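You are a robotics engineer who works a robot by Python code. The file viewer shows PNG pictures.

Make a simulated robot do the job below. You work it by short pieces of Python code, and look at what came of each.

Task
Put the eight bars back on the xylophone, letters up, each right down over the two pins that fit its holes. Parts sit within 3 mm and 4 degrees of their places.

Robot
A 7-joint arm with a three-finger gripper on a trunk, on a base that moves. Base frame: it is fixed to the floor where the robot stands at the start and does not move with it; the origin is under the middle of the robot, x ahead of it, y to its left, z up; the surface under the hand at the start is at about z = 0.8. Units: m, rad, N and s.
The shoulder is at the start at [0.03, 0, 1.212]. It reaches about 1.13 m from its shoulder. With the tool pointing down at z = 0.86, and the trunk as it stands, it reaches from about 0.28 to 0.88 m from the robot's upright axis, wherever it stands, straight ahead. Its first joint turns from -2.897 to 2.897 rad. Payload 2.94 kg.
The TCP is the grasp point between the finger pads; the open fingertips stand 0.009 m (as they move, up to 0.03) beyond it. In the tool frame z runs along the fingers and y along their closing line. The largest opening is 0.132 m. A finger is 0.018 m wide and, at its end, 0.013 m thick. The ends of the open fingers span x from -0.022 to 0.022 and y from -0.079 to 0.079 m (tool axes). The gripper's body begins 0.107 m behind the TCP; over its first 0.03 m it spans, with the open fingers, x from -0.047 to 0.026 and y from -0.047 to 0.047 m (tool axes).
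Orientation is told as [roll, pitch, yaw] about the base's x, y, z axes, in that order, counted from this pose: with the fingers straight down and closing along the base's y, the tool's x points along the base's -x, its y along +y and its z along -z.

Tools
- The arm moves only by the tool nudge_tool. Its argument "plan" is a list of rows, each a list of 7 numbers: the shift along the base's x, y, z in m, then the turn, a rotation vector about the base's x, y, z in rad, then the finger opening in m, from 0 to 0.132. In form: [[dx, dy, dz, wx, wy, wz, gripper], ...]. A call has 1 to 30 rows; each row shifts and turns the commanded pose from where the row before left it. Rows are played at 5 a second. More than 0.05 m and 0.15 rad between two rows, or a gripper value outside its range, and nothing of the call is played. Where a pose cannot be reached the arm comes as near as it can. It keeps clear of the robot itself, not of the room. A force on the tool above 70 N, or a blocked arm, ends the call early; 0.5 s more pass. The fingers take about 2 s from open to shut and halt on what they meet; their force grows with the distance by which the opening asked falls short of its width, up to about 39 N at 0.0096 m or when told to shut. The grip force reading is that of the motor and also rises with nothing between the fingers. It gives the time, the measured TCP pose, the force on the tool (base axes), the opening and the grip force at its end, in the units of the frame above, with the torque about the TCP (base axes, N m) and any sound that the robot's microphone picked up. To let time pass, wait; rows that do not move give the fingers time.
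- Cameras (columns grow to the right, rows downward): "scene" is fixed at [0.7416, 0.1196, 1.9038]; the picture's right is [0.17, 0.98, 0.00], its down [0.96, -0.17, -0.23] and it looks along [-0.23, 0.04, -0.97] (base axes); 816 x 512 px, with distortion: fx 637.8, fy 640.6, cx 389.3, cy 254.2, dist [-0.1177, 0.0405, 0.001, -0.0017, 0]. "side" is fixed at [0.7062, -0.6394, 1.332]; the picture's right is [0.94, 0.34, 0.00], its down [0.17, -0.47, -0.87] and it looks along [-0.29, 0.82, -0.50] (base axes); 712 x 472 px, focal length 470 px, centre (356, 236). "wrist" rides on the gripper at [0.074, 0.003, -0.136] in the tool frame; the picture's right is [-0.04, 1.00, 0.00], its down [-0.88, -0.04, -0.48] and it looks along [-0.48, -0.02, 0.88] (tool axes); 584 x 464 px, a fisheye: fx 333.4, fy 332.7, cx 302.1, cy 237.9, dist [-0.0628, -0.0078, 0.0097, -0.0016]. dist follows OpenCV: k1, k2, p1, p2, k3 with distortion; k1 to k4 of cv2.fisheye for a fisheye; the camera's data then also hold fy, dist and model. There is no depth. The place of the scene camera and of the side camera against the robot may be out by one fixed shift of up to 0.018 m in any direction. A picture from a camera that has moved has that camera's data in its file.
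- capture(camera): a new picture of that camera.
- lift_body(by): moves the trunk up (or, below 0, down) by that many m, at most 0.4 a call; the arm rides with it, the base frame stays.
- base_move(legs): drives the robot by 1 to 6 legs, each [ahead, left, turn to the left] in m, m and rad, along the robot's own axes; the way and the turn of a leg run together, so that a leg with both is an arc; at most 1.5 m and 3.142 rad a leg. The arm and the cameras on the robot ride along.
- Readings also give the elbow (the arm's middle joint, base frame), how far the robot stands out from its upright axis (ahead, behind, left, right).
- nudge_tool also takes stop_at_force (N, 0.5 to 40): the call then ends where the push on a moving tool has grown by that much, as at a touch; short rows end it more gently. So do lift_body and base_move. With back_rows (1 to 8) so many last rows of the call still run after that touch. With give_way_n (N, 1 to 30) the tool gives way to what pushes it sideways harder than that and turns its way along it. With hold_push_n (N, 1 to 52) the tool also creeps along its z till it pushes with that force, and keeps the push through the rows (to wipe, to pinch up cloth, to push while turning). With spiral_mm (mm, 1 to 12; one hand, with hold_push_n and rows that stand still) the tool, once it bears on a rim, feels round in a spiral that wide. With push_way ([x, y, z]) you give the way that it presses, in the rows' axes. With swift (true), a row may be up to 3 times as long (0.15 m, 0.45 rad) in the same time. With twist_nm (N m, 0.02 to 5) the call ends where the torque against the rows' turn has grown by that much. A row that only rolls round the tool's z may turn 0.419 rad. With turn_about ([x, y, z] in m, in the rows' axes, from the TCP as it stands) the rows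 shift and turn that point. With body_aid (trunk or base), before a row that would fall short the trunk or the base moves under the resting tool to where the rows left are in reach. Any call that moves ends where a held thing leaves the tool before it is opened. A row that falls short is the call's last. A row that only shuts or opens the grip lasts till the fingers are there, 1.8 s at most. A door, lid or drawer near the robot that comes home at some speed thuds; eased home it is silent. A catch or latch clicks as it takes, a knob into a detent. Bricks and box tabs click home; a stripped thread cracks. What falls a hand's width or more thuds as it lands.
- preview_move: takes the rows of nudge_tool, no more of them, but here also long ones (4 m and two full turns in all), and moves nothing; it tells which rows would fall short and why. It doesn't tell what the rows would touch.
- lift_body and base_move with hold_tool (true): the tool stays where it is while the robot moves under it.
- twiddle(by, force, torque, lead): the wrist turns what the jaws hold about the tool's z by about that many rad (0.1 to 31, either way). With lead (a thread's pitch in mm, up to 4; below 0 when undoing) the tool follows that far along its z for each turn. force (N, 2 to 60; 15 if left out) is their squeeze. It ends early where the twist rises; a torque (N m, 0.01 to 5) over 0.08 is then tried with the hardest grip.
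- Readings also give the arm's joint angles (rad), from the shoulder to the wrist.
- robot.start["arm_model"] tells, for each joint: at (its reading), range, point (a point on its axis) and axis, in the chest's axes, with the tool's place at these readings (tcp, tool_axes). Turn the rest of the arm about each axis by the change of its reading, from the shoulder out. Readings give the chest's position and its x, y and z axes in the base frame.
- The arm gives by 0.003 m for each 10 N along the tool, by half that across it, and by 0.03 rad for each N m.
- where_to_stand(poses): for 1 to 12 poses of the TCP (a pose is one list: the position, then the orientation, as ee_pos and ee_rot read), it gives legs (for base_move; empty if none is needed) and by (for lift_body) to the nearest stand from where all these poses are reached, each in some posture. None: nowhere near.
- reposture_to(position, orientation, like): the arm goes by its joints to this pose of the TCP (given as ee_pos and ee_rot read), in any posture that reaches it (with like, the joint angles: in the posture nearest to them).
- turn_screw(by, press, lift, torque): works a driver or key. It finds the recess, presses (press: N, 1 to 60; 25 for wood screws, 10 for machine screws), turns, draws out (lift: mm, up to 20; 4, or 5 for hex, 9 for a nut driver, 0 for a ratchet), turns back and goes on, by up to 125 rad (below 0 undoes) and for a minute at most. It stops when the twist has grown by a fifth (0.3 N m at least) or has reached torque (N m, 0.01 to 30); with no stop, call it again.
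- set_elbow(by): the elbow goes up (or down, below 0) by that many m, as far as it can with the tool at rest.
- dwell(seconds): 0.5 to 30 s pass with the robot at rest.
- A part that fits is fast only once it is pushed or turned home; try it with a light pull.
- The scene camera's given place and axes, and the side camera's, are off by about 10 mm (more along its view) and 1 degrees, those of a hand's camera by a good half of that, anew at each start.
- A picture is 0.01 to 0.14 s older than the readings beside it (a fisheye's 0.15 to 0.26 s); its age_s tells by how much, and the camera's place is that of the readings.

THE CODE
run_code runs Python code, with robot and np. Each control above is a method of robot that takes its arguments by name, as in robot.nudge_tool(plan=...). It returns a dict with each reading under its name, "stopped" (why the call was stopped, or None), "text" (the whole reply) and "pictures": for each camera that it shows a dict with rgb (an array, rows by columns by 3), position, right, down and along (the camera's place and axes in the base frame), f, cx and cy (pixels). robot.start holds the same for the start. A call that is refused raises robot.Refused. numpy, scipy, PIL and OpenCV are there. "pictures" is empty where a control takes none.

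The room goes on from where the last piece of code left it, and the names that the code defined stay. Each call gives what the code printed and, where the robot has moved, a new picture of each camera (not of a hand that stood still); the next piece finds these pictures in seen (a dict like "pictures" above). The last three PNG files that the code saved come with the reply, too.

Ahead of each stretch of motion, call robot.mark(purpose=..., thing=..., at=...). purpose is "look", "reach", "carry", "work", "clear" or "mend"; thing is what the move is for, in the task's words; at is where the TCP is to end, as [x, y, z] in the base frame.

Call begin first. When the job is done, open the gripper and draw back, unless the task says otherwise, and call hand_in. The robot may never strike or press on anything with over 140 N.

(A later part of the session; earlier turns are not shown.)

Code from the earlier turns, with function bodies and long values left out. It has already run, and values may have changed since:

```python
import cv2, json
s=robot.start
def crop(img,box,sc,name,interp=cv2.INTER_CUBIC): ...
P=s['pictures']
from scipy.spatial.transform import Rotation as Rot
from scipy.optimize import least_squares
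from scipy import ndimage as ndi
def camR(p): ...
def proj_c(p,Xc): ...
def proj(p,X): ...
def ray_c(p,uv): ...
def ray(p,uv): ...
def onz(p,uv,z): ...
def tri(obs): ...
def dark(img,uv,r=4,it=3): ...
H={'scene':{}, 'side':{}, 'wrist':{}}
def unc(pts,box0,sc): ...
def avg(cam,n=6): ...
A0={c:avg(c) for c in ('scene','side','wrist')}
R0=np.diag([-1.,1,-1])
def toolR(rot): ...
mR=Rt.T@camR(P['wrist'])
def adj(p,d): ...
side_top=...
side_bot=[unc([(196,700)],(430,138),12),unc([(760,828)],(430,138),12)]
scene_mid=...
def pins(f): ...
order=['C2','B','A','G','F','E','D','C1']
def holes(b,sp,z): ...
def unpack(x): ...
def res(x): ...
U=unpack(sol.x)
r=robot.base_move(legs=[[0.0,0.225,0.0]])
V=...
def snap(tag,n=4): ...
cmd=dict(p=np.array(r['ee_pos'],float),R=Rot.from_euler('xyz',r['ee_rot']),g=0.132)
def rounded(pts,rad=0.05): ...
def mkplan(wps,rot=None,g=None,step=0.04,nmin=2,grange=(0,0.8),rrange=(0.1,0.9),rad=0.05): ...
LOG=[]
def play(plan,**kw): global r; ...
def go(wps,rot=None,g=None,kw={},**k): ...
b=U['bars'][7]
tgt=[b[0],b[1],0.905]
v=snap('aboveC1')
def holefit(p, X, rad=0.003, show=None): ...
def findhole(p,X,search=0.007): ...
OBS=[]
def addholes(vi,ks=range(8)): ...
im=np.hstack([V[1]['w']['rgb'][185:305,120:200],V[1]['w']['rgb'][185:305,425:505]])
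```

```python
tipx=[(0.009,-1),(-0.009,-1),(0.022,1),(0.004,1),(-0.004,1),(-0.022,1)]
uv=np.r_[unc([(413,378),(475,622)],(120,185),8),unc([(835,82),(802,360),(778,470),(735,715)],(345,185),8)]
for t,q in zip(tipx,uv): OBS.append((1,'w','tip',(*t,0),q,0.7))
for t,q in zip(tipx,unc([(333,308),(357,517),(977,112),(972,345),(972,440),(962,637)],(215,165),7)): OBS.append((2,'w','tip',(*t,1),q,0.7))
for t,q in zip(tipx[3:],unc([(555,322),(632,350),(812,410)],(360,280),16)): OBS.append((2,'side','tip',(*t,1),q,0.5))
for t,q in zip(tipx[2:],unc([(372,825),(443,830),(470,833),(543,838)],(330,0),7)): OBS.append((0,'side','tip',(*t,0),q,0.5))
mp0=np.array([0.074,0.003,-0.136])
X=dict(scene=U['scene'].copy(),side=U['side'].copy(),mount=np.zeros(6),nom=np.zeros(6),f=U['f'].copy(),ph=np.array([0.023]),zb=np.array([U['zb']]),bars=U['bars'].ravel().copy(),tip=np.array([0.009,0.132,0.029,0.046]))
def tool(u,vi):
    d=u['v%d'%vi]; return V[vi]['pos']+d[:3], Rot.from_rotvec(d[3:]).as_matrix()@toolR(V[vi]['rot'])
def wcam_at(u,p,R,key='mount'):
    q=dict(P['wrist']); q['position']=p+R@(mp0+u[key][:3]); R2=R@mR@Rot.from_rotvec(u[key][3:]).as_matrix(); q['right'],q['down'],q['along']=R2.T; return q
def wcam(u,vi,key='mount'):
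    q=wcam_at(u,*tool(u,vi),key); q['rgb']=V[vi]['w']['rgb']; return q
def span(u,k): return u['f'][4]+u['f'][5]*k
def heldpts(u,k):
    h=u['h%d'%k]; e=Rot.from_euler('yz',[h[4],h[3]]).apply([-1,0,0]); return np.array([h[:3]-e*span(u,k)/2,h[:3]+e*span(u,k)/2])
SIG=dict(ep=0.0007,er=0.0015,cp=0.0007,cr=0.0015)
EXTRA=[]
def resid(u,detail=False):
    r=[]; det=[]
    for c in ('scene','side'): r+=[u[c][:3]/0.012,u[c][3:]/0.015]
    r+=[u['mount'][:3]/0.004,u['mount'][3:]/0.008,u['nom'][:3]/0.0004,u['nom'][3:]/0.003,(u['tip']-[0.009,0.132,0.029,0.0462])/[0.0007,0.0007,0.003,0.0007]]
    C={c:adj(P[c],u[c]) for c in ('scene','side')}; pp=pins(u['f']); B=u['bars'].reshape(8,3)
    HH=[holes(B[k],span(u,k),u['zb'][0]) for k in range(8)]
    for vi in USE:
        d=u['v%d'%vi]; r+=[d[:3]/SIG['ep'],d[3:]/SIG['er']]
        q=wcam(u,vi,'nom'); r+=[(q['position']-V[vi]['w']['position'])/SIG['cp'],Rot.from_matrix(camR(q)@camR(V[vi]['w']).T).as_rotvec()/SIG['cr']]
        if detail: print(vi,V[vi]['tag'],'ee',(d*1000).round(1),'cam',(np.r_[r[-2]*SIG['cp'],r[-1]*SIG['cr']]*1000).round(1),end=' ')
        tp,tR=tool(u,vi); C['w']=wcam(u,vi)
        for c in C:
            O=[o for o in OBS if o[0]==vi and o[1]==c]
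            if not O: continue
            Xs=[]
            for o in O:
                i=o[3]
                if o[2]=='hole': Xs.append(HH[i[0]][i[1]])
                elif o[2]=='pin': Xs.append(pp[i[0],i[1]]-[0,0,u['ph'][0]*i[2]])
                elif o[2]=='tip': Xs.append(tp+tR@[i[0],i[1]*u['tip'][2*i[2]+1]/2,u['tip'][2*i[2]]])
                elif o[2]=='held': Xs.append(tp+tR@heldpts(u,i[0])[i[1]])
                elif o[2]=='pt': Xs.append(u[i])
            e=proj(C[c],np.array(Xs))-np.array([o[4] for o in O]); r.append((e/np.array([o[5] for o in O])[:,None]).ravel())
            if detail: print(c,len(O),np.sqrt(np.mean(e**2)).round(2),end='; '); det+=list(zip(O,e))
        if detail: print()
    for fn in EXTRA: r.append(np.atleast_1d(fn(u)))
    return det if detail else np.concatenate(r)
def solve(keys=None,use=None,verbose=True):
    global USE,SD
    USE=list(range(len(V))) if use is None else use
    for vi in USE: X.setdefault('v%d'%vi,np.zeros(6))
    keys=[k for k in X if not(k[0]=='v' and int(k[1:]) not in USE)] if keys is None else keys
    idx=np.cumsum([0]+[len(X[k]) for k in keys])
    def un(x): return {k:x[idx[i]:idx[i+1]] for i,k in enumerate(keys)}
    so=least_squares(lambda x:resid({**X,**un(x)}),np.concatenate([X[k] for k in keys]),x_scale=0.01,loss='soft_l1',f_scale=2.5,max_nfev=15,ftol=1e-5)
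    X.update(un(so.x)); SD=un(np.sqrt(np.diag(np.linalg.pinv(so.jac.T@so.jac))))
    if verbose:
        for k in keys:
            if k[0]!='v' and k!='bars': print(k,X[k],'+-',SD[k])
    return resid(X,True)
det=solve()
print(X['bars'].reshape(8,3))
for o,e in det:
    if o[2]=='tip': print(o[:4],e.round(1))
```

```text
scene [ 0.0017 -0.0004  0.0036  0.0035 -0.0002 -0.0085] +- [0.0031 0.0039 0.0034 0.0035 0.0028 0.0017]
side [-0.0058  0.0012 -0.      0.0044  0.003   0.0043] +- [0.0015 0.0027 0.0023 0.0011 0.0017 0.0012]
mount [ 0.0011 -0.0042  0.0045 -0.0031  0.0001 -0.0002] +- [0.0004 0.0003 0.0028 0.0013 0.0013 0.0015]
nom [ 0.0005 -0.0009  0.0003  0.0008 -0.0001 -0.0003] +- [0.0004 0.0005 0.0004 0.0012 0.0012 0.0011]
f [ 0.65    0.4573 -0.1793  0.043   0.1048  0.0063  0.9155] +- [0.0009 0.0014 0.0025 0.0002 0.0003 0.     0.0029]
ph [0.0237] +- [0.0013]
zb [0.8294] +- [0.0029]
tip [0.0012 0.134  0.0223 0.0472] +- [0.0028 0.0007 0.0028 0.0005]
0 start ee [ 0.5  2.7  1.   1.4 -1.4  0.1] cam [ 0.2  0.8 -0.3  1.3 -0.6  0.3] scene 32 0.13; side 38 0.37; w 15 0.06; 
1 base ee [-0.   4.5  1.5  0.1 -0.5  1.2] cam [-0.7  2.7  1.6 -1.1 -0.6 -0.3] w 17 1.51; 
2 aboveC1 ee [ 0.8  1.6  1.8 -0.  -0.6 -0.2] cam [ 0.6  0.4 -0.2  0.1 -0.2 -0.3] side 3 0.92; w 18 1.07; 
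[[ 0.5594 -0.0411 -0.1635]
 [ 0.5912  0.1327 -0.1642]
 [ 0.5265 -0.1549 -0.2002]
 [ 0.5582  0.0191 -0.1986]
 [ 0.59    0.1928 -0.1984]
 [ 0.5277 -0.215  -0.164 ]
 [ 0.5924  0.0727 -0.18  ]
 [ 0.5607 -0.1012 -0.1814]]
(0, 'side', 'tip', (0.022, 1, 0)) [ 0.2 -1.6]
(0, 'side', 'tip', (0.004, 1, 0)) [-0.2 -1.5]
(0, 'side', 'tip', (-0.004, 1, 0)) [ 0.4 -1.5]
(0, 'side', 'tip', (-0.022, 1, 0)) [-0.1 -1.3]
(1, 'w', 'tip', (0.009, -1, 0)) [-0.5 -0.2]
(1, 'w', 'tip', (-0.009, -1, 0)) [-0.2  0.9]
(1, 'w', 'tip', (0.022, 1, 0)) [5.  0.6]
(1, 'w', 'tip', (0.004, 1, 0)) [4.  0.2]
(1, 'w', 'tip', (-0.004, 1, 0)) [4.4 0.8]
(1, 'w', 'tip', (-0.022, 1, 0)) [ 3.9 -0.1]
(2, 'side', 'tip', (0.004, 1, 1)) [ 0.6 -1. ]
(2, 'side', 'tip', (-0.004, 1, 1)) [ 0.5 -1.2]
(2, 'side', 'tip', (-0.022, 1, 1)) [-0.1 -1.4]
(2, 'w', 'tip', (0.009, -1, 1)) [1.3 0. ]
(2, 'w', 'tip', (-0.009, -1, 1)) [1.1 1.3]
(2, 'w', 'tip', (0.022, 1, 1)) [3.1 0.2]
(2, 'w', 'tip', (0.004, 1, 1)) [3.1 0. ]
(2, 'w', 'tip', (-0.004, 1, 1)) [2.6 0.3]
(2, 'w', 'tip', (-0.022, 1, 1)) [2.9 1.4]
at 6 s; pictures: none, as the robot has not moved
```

```python
def solve(keys=None,use=None,verbose=True):
    global USE,SD
    USE=list(range(len(V))) if use is None else use
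    for vi in USE: X.setdefault('v%d'%vi,np.zeros(6))
    keys=[k for k in X if not(k[0]=='v' and int(k[1:]) not in USE)] if keys is None else keys
    idx=np.cumsum([0]+[len(X[k]) for k in keys])
    def un(x): return {k:x[idx[i]:idx[i+1]] for i,k in enumerate(keys)}
    F=lambda x:resid({**X,**un(x)}); x=np.concatenate([X[k] for k in keys])
    for it in range(2):
        f=F(x); J=np.array([(F(x+1e-6*e)-f)/1e-6 for e in np.eye(len(x))]).T
        for j in range(6):
            f=F(x); w=np.ones(len(f)) if (it==0 and j<3) else (1+(f/3)**2)**-0.25
            x=x-np.linalg.lstsq(J*w[:,None],f*w,rcond=1e-9)[0]
    X.update(un(x)); SD=un(np.sqrt(np.abs(np.diag(np.linalg.pinv(J.T@J)))))
    if verbose:
        for k in keys:
            if k[0]!='v' and k!='bars': print(k,X[k],'+-',SD[k])
    return resid(X,True)
det=solve()
print(X['bars'].reshape(8,3))
for o,e in det:
    if o[2]=='tip': print(o[:4],e.round(1))
```

```text
scene [-0.0015 -0.0017  0.0162  0.0013  0.0006 -0.0075] +- [0.003  0.0037 0.0018 0.0034 0.0028 0.0016]
side [-0.0076  0.008   0.0074  0.0054  0.004   0.005 ] +- [0.0014 0.0011 0.0015 0.0011 0.0016 0.0011]
mount [ 0.0014 -0.0031  0.0111 -0.0042  0.      0.0007] +- [0.0003 0.0002 0.0008 0.0013 0.0012 0.0014]
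nom [ 0.0001  0.0002 -0.0002  0.0004  0.0006 -0.0004] +- [0.0003 0.0003 0.0003 0.0011 0.0011 0.0011]
f [ 0.6485  0.4532 -0.18    0.0428  0.1042  0.0063  0.9094] +- [0.0008 0.0009 0.0024 0.0002 0.0002 0.     0.001 ]
ph [0.0236] +- [0.0012]
zb [0.8237] +- [0.0009]
tip [0.0086 0.1321 0.0296 0.0465] +- [0.0007 0.0004 0.0008 0.0003]
0 start ee [ 0.2  0.2 -0.5  0.5 -0.6 -0.4] cam [ 0.4 -0.4 -1.3  0.8 -0.2  0.2] scene 32 0.13; side 38 0.16; w 15 0.06; 
1 base ee [-0.1  0.7  0.1 -0.4  0.6  0.9] cam [-0.3  0.1  0.8 -1.2  0.  -0.2] w 17 0.23; 
2 aboveC1 ee [-0.3 -0.2  1.3 -0.3  0.  -0.6] cam [ 0.2 -0.4 -0.2  0.3 -0.  -0.2] side 3 0.3; w 18 0.22; 
[[ 0.558  -0.0421 -0.1648]
 [ 0.5898  0.1307 -0.1644]
 [ 0.5252 -0.1552 -0.2018]
 [ 0.5569  0.0177 -0.1997]
 [ 0.5887  0.1906 -0.1995]
 [ 0.5263 -0.215  -0.1657]
 [ 0.591   0.0711 -0.1811]
 [ 0.5593 -0.1018 -0.1828]]
(0, 'side', 'tip', (0.022, 1, 0)) [ 0.1 -0.5]
(0, 'side', 'tip', (0.004, 1, 0)) [-0.2 -0.3]
(0, 'side', 'tip', (-0.004, 1, 0)) [ 0.3 -0.3]
(0, 'side', 'tip', (-0.022, 1, 0)) [-0.1 -0.1]
(1, 'w', 'tip', (0.009, -1, 0)) [-0.  -0.7]
(1, 'w', 'tip', (-0.009, -1, 0)) [0.2 0.2]
(1, 'w', 'tip', (0.022, 1, 0)) [0.4 0. ]
(1, 'w', 'tip', (0.004, 1, 0)) [-0.5 -0.4]
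(1, 'w', 'tip', (-0.004, 1, 0)) [0.1 0.1]
(1, 'w', 'tip', (-0.022, 1, 0)) [-0.2 -0.8]
(2, 'side', 'tip', (0.004, 1, 1)) [0.5 0.4]
(2, 'side', 'tip', (-0.004, 1, 1)) [0.4 0.2]
(2, 'side', 'tip', (-0.022, 1, 1)) [-0.1  0.1]
(2, 'w', 'tip', (0.009, -1, 1)) [ 0.  -0.3]
(2, 'w', 'tip', (-0.009, -1, 1)) [-0.1  0.8]
(2, 'w', 'tip', (0.022, 1, 1)) [-0.1 -0.1]
(2, 'w', 'tip', (0.004, 1, 1)) [ 0.  -0.4]
(2, 'w', 'tip', (-0.004, 1, 1)) [-0.3 -0.1]
(2, 'w', 'tip', (-0.022, 1, 1)) [0.1 0.8]
at 6 s; pictures: none, as the robot has not moved
```

```python
def sync(vi):
    p,R=tool(X,vi); cmd['p']=p.copy(); cmd['R']=Rot.from_matrix(R@R0)
Cs=adj(P['side'],X['side']); zb=X['zb'][0]
q=onz(Cs,unc([(74,713),(135,654),(900,974),(856,1060)],(250,220),5),zb)
for dz in (0.011,0.012,0.013,0.014): print(dz,((proj(Cs,q[[0,3]]-[0,0,dz])-(250,220)+.5)*5).ravel())
q=onz(wcam(X,2),unc([(440,150),(749,150),(478,650),(763,650)],(215,165),7),zb); print(q, (q[1]-q[0])@[np.sin(.183),np.cos(.183),0],(q[3]-q[2])@[np.sin(.183),np.cos(.183),0])
sync(2); b=X['bars'].reshape(8,3)[7]; ZG=0.8448
robot.mark(purpose='reach',thing='long C bar',at=[float(b[0]),float(b[1]),ZG])
go([[b[0],b[1],0.875],[b[0],b[1],ZG]],[0,0,b[2]],0.044,step=0.012,rrange=(0,0.5),rad=0.02)
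v=snap('atC1')
crop(v['w']['rgb'],(0,0,584,464),2.5,'c.png')
crop(v['side']['rgb'],(340,290,440,380),10,'b.png')
```

```text
0.011 [  78.2003  741.1132  853.6019 1089.7528]
0.012 [  78.5338  743.6019  853.3411 1092.3852]
0.013 [  78.8668  746.087   853.0807 1095.0133]
0.014 [  79.1994  748.5686  852.8208 1097.6369]
[[ 0.5559 -0.116   0.8237]
 [ 0.5625 -0.0874  0.8237]
 [ 0.6109 -0.1264  0.8237]
 [ 0.6178 -0.097   0.8237]] 0.029335450310647847 0.03012120679263846
t 7.7 cmd [ 0.5593 -0.1018  0.8448] [ 0.      0.     -0.1828] | meas [0.5623, -0.1052, 0.8504] [-0.016, 0.001, -0.182] F [-4.5, -5.8, 14.7] T [-0.45, 0.21, 0.01] w 0.0438 2.8 stop None
    ["joints allow a turn about the tool's z of: [3.316, -2.618]"]
3 atC1 [ 0.5623 -0.1052  0.8504] [-0.016  0.001 -0.182] mount [ 0.0757  0.0016 -0.1362] [-0.0004 -0.0006 -0.0022] t 7.7
at 8 s; pictures: scene, wrist, side, c.png, b.png
```

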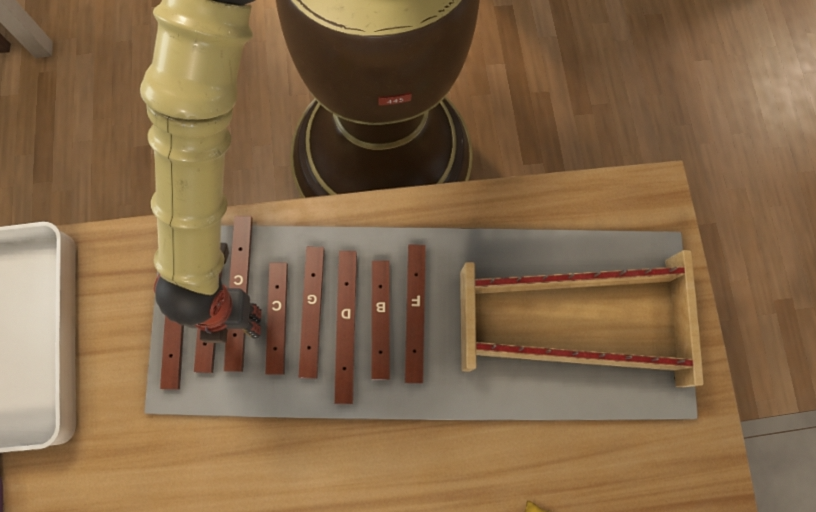

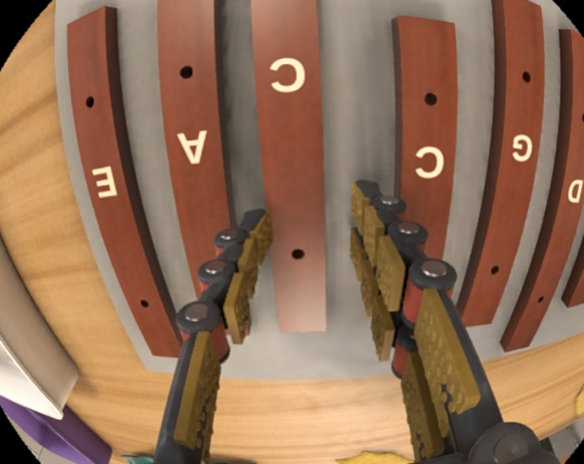

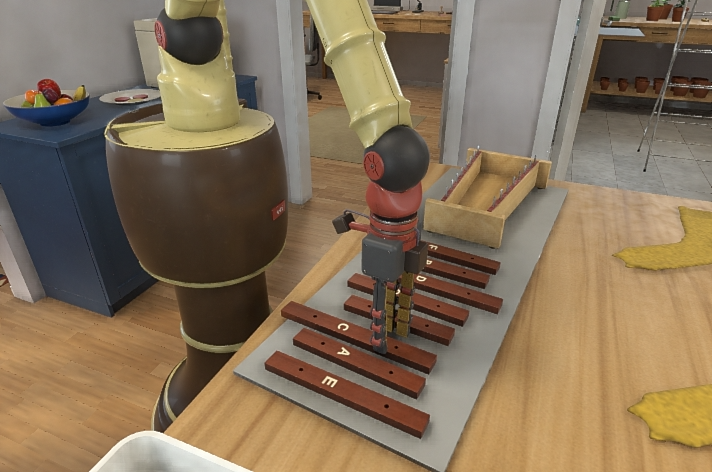

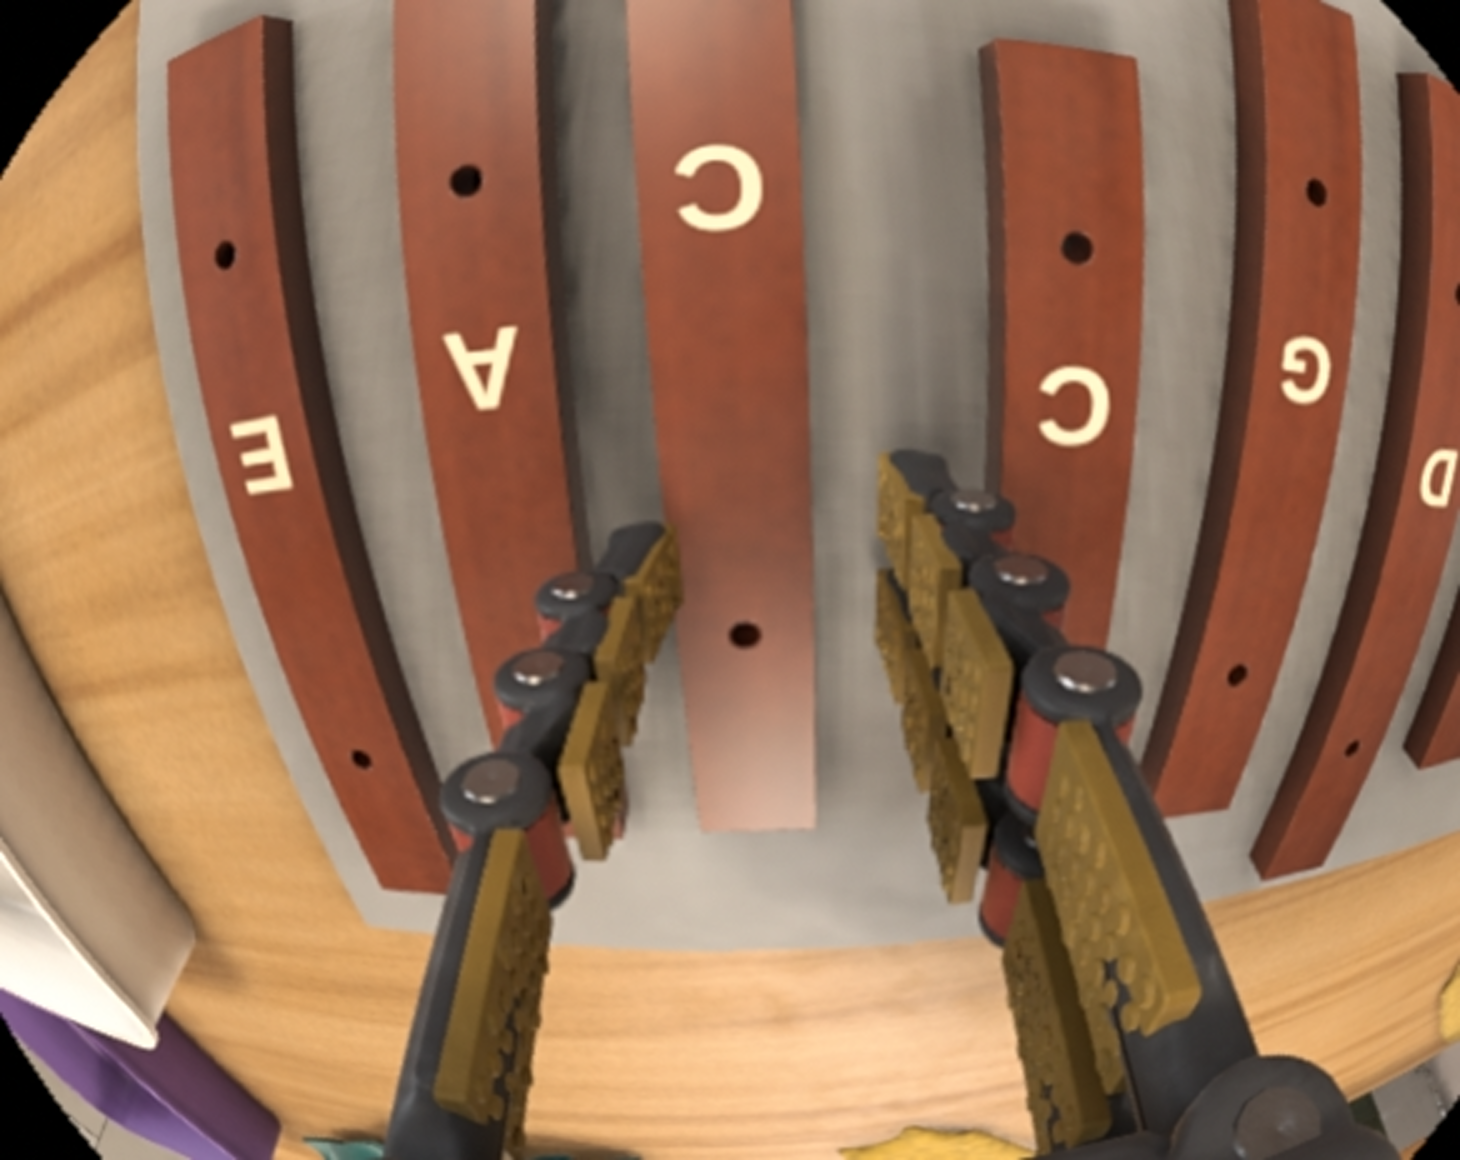

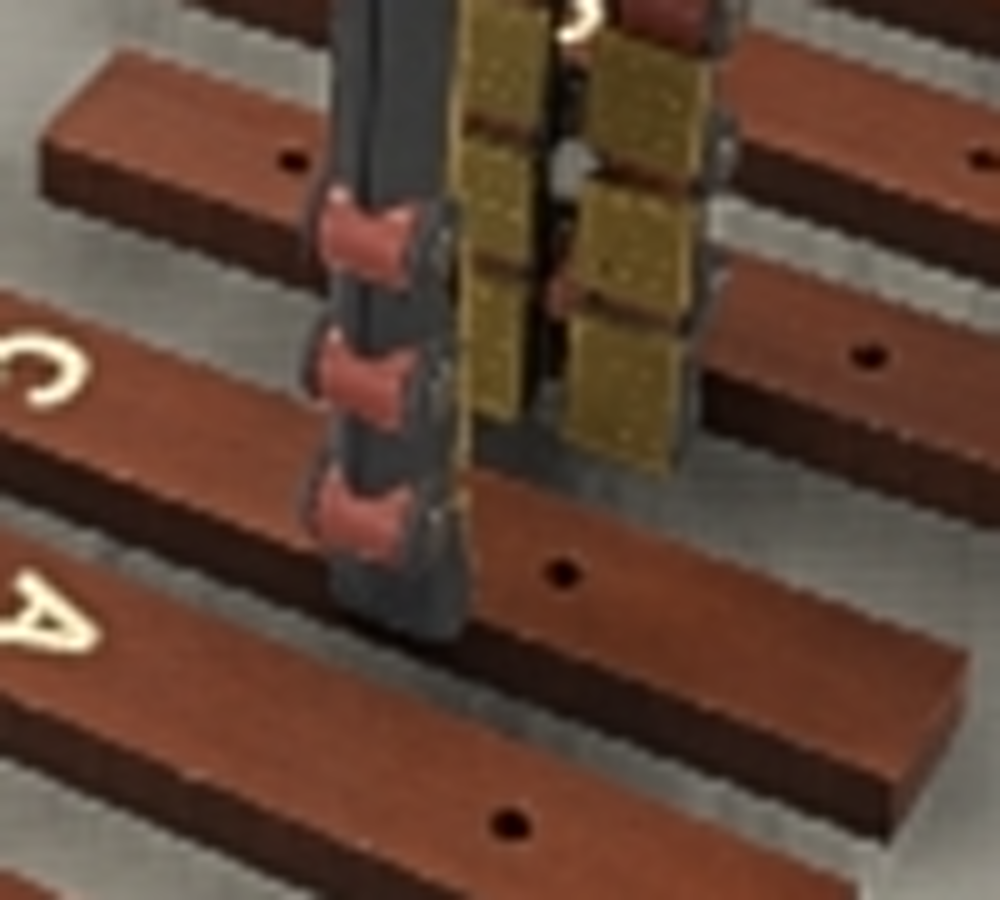

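```python
print(r['text'])
Cc=adj(P['scene'],X['scene'])
a=onz(Cc,[dark(seen['scene']['rgb'],(240,249))],zb)[0]
a2=onz(Cs,[dark(seen['side']['rgb'],(315,316),3)],zb)[0]
w3=wcam_at(X,V[3]['pos'],toolR(V[3]['rot'])); w3['rgb']=V[3]['w']['rgb']
f=findhole(w3,onz(w3,[(298,254)],zb)[0]); b2=onz(Cs,[dark(seen['side']['rgb'],unc((563,572),(340,290),10),3)],zb)[0]
print(a,a2,f,b2)
print(np.arctan2(*(b2-a2)[[1,0]]),np.arctan2(*(f['X']-a)[[1,0]]),np.linalg.norm(b2-a2),(a2+b2)/2)
def check_bars(ks,pic=None):
    pic=robot.capture(camera='scene')['pictures']['scene'] if pic is None else pic
    Cc=adj(P['scene'],X['scene'])
    for k in ks:
        Hh=holes(X['bars'].reshape(8,3)[k],span(X,k),X['zb'][0]); uv=proj(Cc,Hh)
        try: print(order[k],((onz(Cc,[dark(pic['rgb'],q) for q in uv],X['zb'][0])-Hh)[:,:2]*1000).round(1).tolist())
        except Exception as e: print(order[k],'not seen')
check_bars(range(7))
d=cv2.absdiff(seen['side']['rgb'],V[2]['side']['rgb']); crop(d,(200,100,600,472),3,'a.png')
```

```text
time_s: 7.7
ee_pos: [0.5623, -0.1052, 0.8504]
ee_rot: [-0.016, 0.001, -0.182]
ft_force: [-4.5, -5.8, 14.7]
wrist_torque: [-0.45, 0.21, 0.01]
gripper_width: 0.0438
grip_force: 2.8
joint angles: [0.55, 0.613, 0.585, 1.34, -0.026, 0.593, -0.347]
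elbow: [0.3285, 0.0408, 1.4359]
joints allow a turn about the tool's z of: [3.316, -2.618]
trunk travel left (down, up): [-0.275, 0.265]
robot x, y, heading: [-0.0013, 0.2271, -0.004]
stands out: [0.628, 0.27, 0.27, 0.388]
chest position: [0.0046, 0.2233, 1.2104]
chest axes: [[1.0, -0.0009, -0.0032], [0.0009, 1.0, 0.0016], [0.0032, -0.0016, 1.0]]
[ 0.4304 -0.0883  0.8237] [ 0.4304 -0.0882  0.8237] {'uv': array([297.3414, 253.6148]), 'r': np.float64(3.131171888911743), 'rms': np.float64(0.07507273835949023), 'n': 36, 'X': array([ 0.5778, -0.1153,  0.8237]), 'con': np.float32(0.8081859)} [ 0.5762 -0.1151  0.8237]
-0.18285336214803696 -0.18111751691418562 0.14822082351305477 [ 0.5033 -0.1017  0.8237]
C2 [[-0.0, -0.1], [0.2, -0.1]]
B [[0.1, -0.0], [-0.1, 0.1]]
code2:42: RuntimeWarning: invalid value encountered in scalar divide
  u,v=(ww*xx).sum()/ww.sum(),(ww*yy).sum()/ww.sum()
A not seen
G [[-0.0, 0.0], [0.1, -0.1]]
F [[0.1, -0.1], [0.2, -0.1]]
E [[-1.2, -5.6], [-0.1, -0.1]]
D [[0.1, 0.0], [0.2, 0.1]]
at 8 s; pictures: a.png
```

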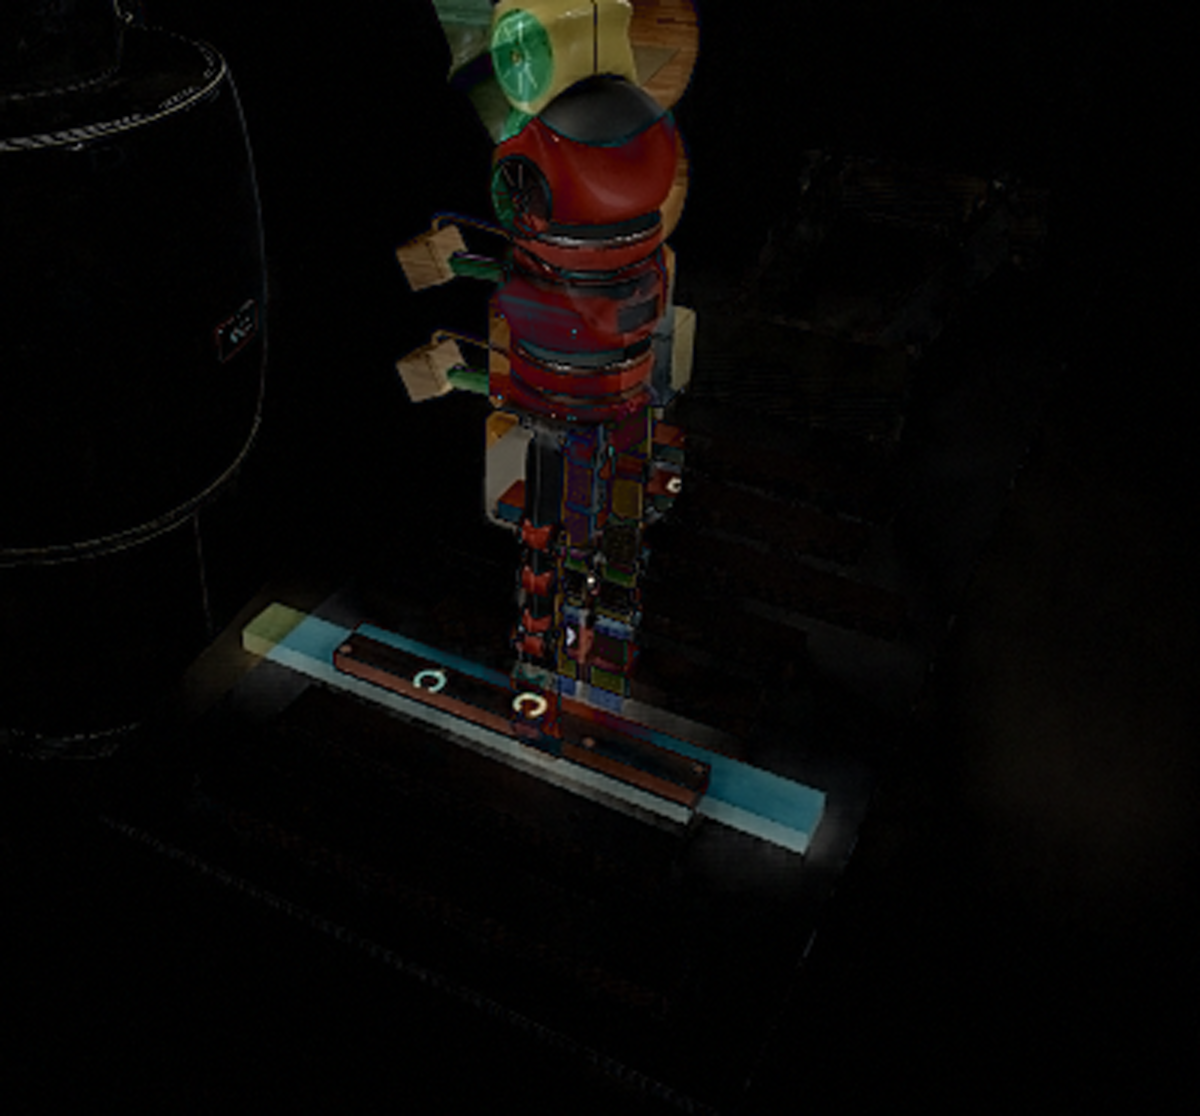

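```python
bC=np.array([0.5035,-0.1017,-0.1828]); e2=np.array([-np.sin(bC[2]),np.cos(bC[2])]); t=bC[:2]+0.0025*e2
robot.mark(purpose='mend',thing='long C bar',at=[float(t[0]),float(t[1]),ZG])
go([[*cmd['p'][:2],0.872],[*t,0.864]],None,0.040,step=0.016,rad=0.01,grange=(0.3,0.9))
v=snap('aboveC1b')
U['wrist']=np.zeros(6)
def addholes(vi,ks):
    X.setdefault('v%d'%vi,np.zeros(6)); p=wcam(X,vi); out=[]
    for k in ks:
        Hh=holes(X['bars'].reshape(8,3)[k],span(X,k),X['zb'][0])
        for i in range(2):
            f=findhole(p,Hh[i])
            if f: OBS.append((vi,'w','hole',(k,i),f['uv'],0.15)); out.append((order[k],i,round(float(f['r']),2),((f['X']-Hh[i])[:2]*1000).round(1).tolist()))
    print(vi,out)
addholes(3,range(7)); addholes(4,range(7))
det=solve()
w=wcam(X,4); print([findhole(w,h) for h in holes(bC,span(X,7),X['zb'][0])]); print(tool(X,4))
crop(v['w']['rgb'],(0,0,584,464),2.5,'c.png')
```

```text
t 9.1 cmd [ 0.504  -0.0992  0.864 ] [ 0.      0.     -0.1828] | meas [0.5051, -0.0996, 0.8613] [-0.006, 0.002, -0.18] F [0.3, 0.2, 0.3] T [0.0, 0.03, 0.04] w 0.0401 0.1 stop None
    ["joints allow a turn about the tool's z of: [3.316, -2.443]"]
4 aboveC1b [ 0.5051 -0.0996  0.8613] [-0.006  0.002 -0.18 ] mount [ 0.0753  0.0017 -0.1373] [-0.0001  0.0025 -0.0014] t 9.1
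3 [('C2', 0, 3.11, [2.5, -1.2]), ('A', 0, 3.16, [3.0, 0.0]), ('G', 0, 2.99, [2.8, -2.1]), ('G', 1, 3.06, [0.9, -1.9]), ('E', 0, 2.98, [3.2, 0.6]), ('E', 1, 2.93, [1.5, 1.0]), ('D', 1, 2.78, [0.1, -2.8])]
4 [('C2', 0, 3.02, [-1.7, -1.1]), ('B', 1, 2.78, [-5.3, -4.7]), ('A', 0, 3.1, [-0.8, 1.1]), ('G', 0, 2.98, [-1.5, -2.5]), ('G', 1, 2.87, [-4.4, -2.0]), ('E', 0, 2.94, [-0.6, 2.3]), ('E', 1, 2.77, [-3.5, 3.0]), ('D', 0, 2.94, [-2.2, -3.6]), ('D', 1, 2.74, [-5.6, -3.5])]
scene [-0.0006 -0.0016  0.0136  0.001   0.0001 -0.0079] +- [0.003  0.0037 0.0016 0.0034 0.0027 0.0014]
side [-0.0074  0.0092  0.0047  0.0054  0.0038  0.0047] +- [0.0012 0.0011 0.0012 0.001  0.0014 0.001 ]
mount [ 0.0018 -0.0032  0.0107 -0.005   0.0007  0.0008] +- [0.0003 0.0002 0.0008 0.001  0.001  0.0012]
nom [ 0.0003 -0.0001 -0.0002  0.0002  0.0006 -0.0009] +- [0.0003 0.0003 0.0003 0.0009 0.0009 0.0009]
f [ 0.6491  0.4547 -0.1796  0.0429  0.1045  0.0063  0.9081] +- [0.0008 0.0008 0.0022 0.0002 0.0001 0.     0.001 ]
ph [0.0238] +- [0.0012]
zb [0.822] +- [0.0008]
tip [0.0086 0.1324 0.0297 0.0466] +- [0.0007 0.0004 0.0008 0.0003]
0 start ee [ 0.3  0.2 -1.   0.1 -0.  -0.3] cam [ 0.4 -0.6 -1.8  0.2  0.2  0.8] scene 32 0.13; side 38 0.16; w 15 0.06; 
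1 base ee [-0.2  1.4 -0.1 -0.   1.2  1.2] cam [-0.4  0.5  0.6 -1.   0.5  0.6] w 17 0.24; 
2 aboveC1 ee [ 0.3 -0.8  0.  -1.   0.7 -0.4] cam [ 0.6 -1.1 -1.3 -0.6  0.5  0.4] side 3 0.27; w 18 0.2; 
3 atC1 ee [-2.3 -0.1  0.4  0.4 -0.8  0. ] cam [-0.8  0.9  0.4  2.1 -0.6 -0.6] w 7 0.06; 
4 aboveC1b ee [ 0.3 -0.7  1.9  0.5 -1.5 -0.3] cam [ 1.4  0.3  0.8 -0.8 -0.8 -1.6] w 9 0.06; 
[{'uv': array([303.9931,  72.5225]), 'r': np.float64(3.049893317966961), 'rms': np.float64(0.04379440729525239), 'n': 36, 'X': array([ 0.4305, -0.0858,  0.822 ]), 'con': np.float32(0.92585576)}, {'uv': array([315.4797, 312.2388]), 'r': np.float64(3.1753313876428835), 'rms': np.float64(0.0737034085452215), 'n': 36, 'X': array([ 0.5769, -0.1112,  0.822 ]), 'con': np.float32(0.9216081)}]
(array([ 0.5054, -0.1003,  0.8632]), array([[-0.9838,  0.1793, -0.0015],
       [ 0.1793,  0.9838, -0.0051],
       [ 0.0006, -0.0053, -1.    ]]))
at 9 s; pictures: scene, wrist, side, c.png
```

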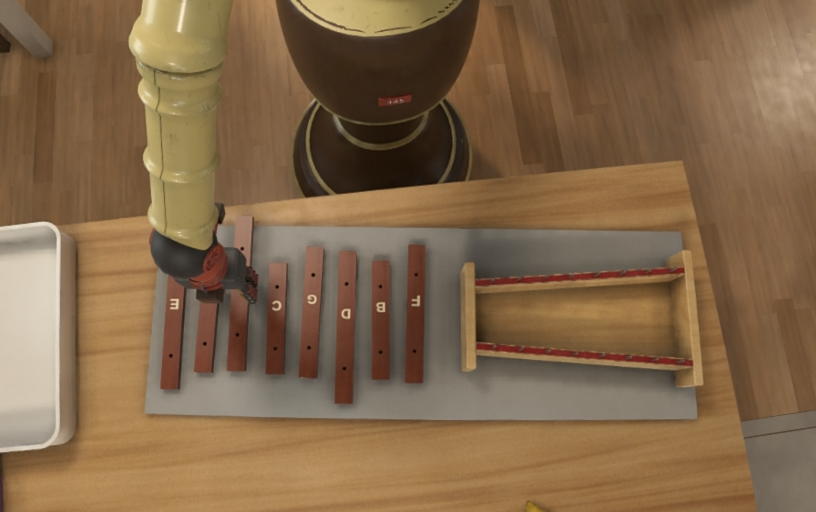

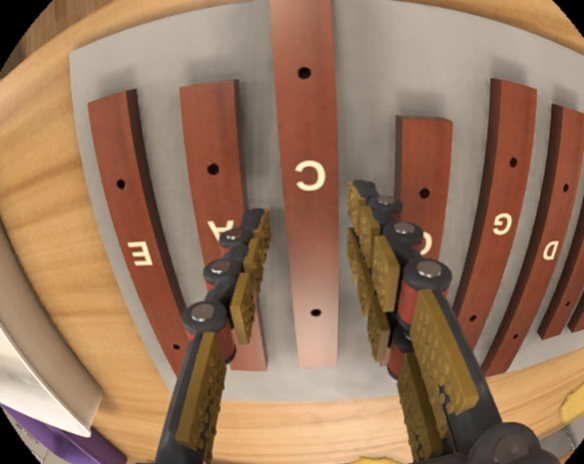

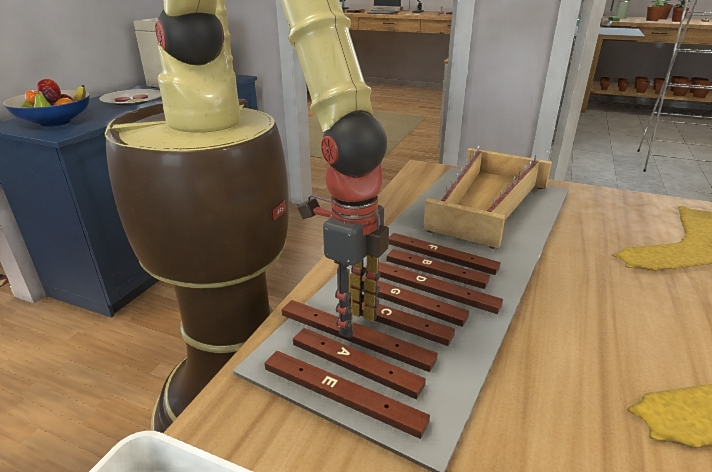

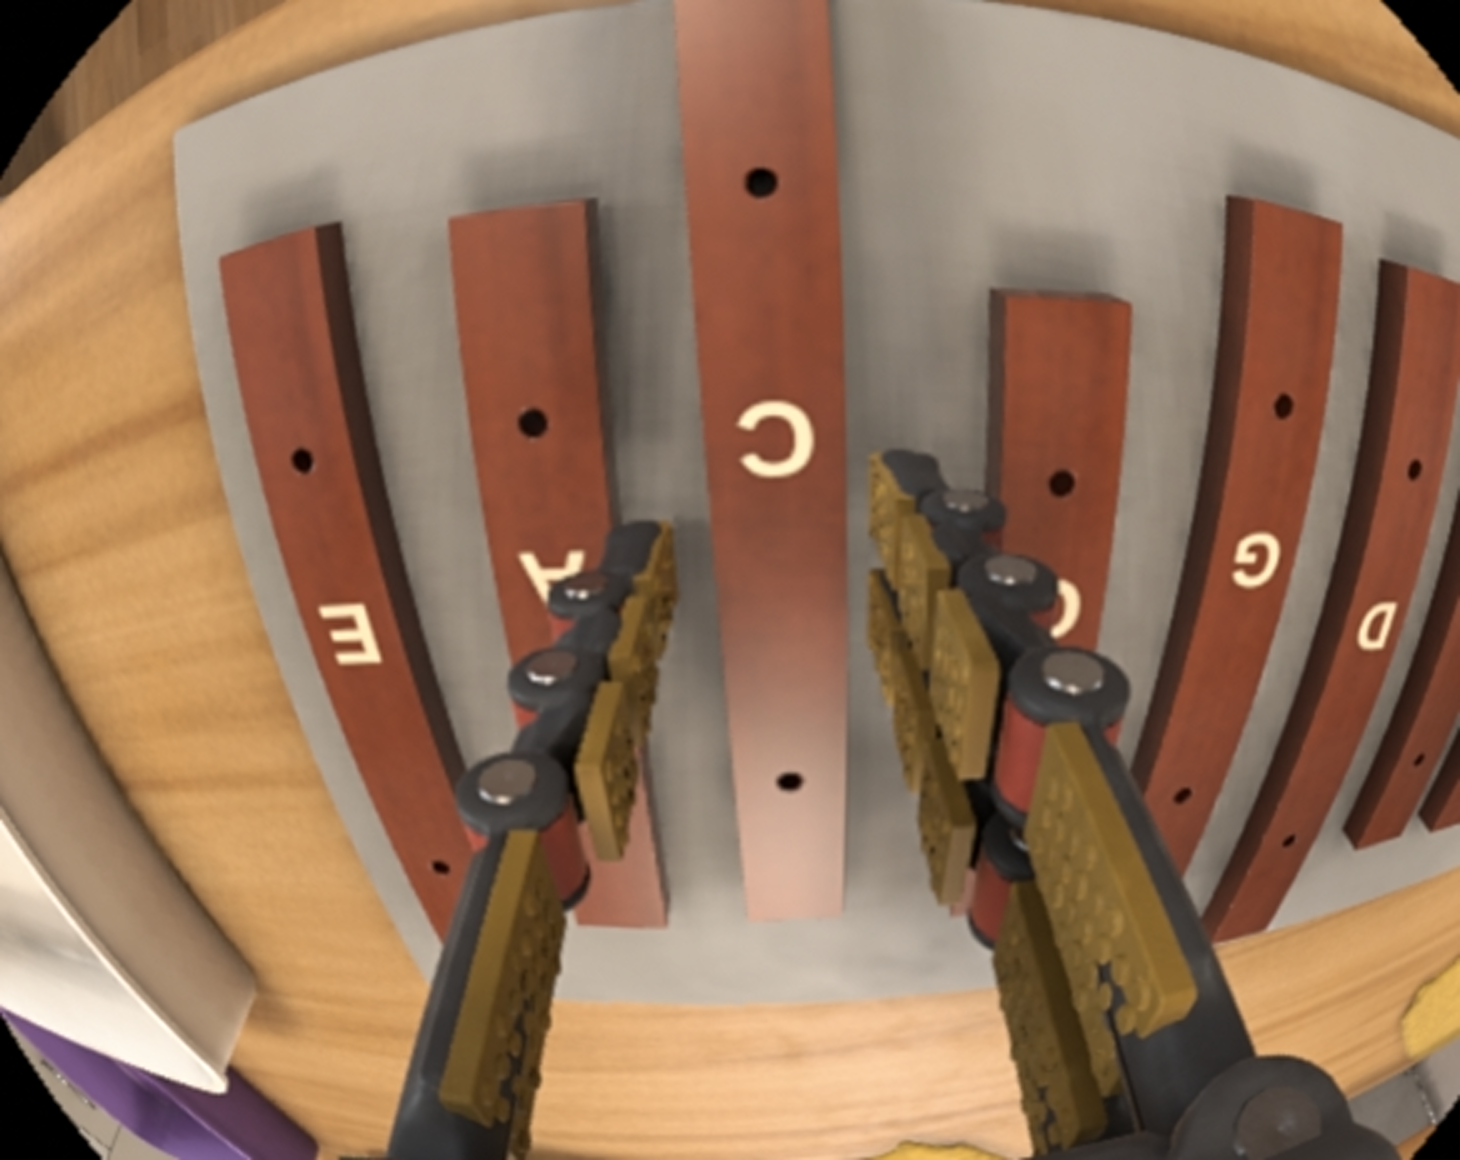

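```python
SIG.update(ep=0.001,er=0.0012,cp=0.001,cr=0.0012)
sync(4); bC=np.array([0.5037,-0.0985,-0.1718]); ZG=0.843
go([[bC[0],bC[1],0.855],[bC[0],bC[1],ZG]],[0,0,bC[2]],None,step=0.006,rrange=(0,0.5),rad=0.005,kw=dict(stop_at_force=6))
if r['stopped'] is None:
    play([[0,0,0,0,0,0,0.020]])
v=snap('gripC1'); addholes(5,range(7)); det=solve(); print(tool(X,5))
w=wcam(X,5); print([findhole(w,h) for h in holes(bC,span(X,7),X['zb'][0])])
crop(v['w']['rgb'],(0,0,584,464),2.5,'c.png')
crop(v['side']['rgb'],(310,290,410,380),10,'b.png')
```

```text
t 10.5 cmd [ 0.5037 -0.0985  0.843 ] [ 0.      0.     -0.1718] | meas [0.5029, -0.0971, 0.8426] [0.001, 0.003, -0.174] F [-0.1, 0.0, -1.1] T [0.02, 0.0, 0.01] w 0.0401 0.1 stop None
    ["joints allow a turn about the tool's z of: [3.316, -2.443]"]
t 11.4 cmd [ 0.5037 -0.0985  0.843 ] [ 0.      0.     -0.1718] | meas [0.5027, -0.0972, 0.8429] [0.003, 0.005, -0.174] F [0.2, 0.8, -0.1] T [0.02, 0.0, 0.02] w 0.0302 30.8 stop None
    ['mean force: [-0.12, -0.19, 0.26]', "joints allow a turn about the tool's z of: [3.316, -2.443]"]
5 gripC1 [ 0.5027 -0.0972  0.8429] [ 0.003  0.005 -0.174] mount [ 0.0743  0.0031 -0.1366] [ 0.0003 -0.001  -0.0025] t 11.4
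5 [('C2', 0, 3.24, [-0.3, 0.3]), ('B', 1, 2.92, [0.1, 0.8]), ('A', 0, 3.12, [-0.4, 0.3]), ('G', 0, 3.12, [-0.3, 0.3]), ('G', 1, 2.9, [0.1, 0.3]), ('E', 0, 3.0, [-0.4, 0.4]), ('E', 1, 2.87, [-0.3, 0.2]), ('D', 1, 2.87, [0.1, 0.6])]
scene [-0.0007 -0.0017  0.0138  0.0009  0.0002 -0.0077] +- [0.003  0.0037 0.0018 0.0034 0.0027 0.0015]
side [-0.0076  0.0092  0.005   0.0055  0.0039  0.0048] +- [0.0013 0.0011 0.0014 0.001  0.0015 0.0011]
mount [ 0.0017 -0.0032  0.0108 -0.0047  0.0005  0.0008] +- [0.0002 0.0002 0.0008 0.0009 0.0009 0.0013]
nom [ 0.0002 -0.     -0.0002  0.0002  0.0004 -0.0012] +- [0.0003 0.0003 0.0003 0.0007 0.0007 0.0007]
f [ 0.6491  0.4546 -0.1797  0.0429  0.1045  0.0063  0.9081] +- [0.0008 0.001  0.0023 0.0002 0.0002 0.     0.001 ]
ph [0.0238] +- [0.0012]
zb [0.8221] +- [0.0008]
tip [0.0086 0.1324 0.0297 0.0466] +- [0.0007 0.0004 0.0008 0.0003]
0 start ee [ 0.3  0.2 -1.1  0.2 -0.1 -0.3] cam [ 0.4 -0.5 -1.8 -0.   0.1  0.9] scene 32 0.13; side 38 0.16; w 15 0.06; 
1 base ee [-0.2  1.5 -0.   0.   0.9  1.1] cam [-0.4  0.6  0.7 -1.2  0.1  0.6] w 17 0.24; 
2 aboveC1 ee [ 0.1 -0.8  0.1 -0.6  0.5 -0.4] cam [ 0.5 -1.1 -1.4 -0.5  0.4  0.6] side 3 0.28; w 18 0.2; 
3 atC1 ee [-2.4 -0.   0.5  0.3 -0.9  0. ] cam [-0.9  1.   0.4  1.8 -0.6 -0.4] w 7 0.07; 
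4 aboveC1b ee [ 0.2 -0.6  2.1  0.7 -1.3 -0.2] cam [ 1.4  0.3  0.9 -0.9 -0.6 -1.4] w 9 0.06; 
5 gripC1 ee [ 0.3 -0.2  0.1 -0.8  0.7  0. ] cam [ 0.4 -0.2 -0.3  1.   0.3 -0.5] w 8 0.05; 
(array([ 0.503 , -0.0974,  0.843 ]), array([[-0.9849,  0.1731, -0.0051],
       [ 0.1731,  0.9849,  0.003 ],
       [ 0.0056,  0.0021, -1.    ]]))
[{'uv': array([301.5487,  78.5846]), 'r': np.float64(3.1049100175670254), 'rms': np.float64(0.07290802733377524), 'n': 36, 'X': array([ 0.4304, -0.0849,  0.8221]), 'con': np.float32(0.92355126)}, {'uv': array([312.9271, 337.3349]), 'r': np.float64(3.195481009156599), 'rms': np.float64(0.05850142988725065), 'n': 36, 'X': array([ 0.5769, -0.1104,  0.8221]), 'con': np.float32(0.9641242)}]
at 11 s; pictures: scene, wrist, side, c.png, b.png
```

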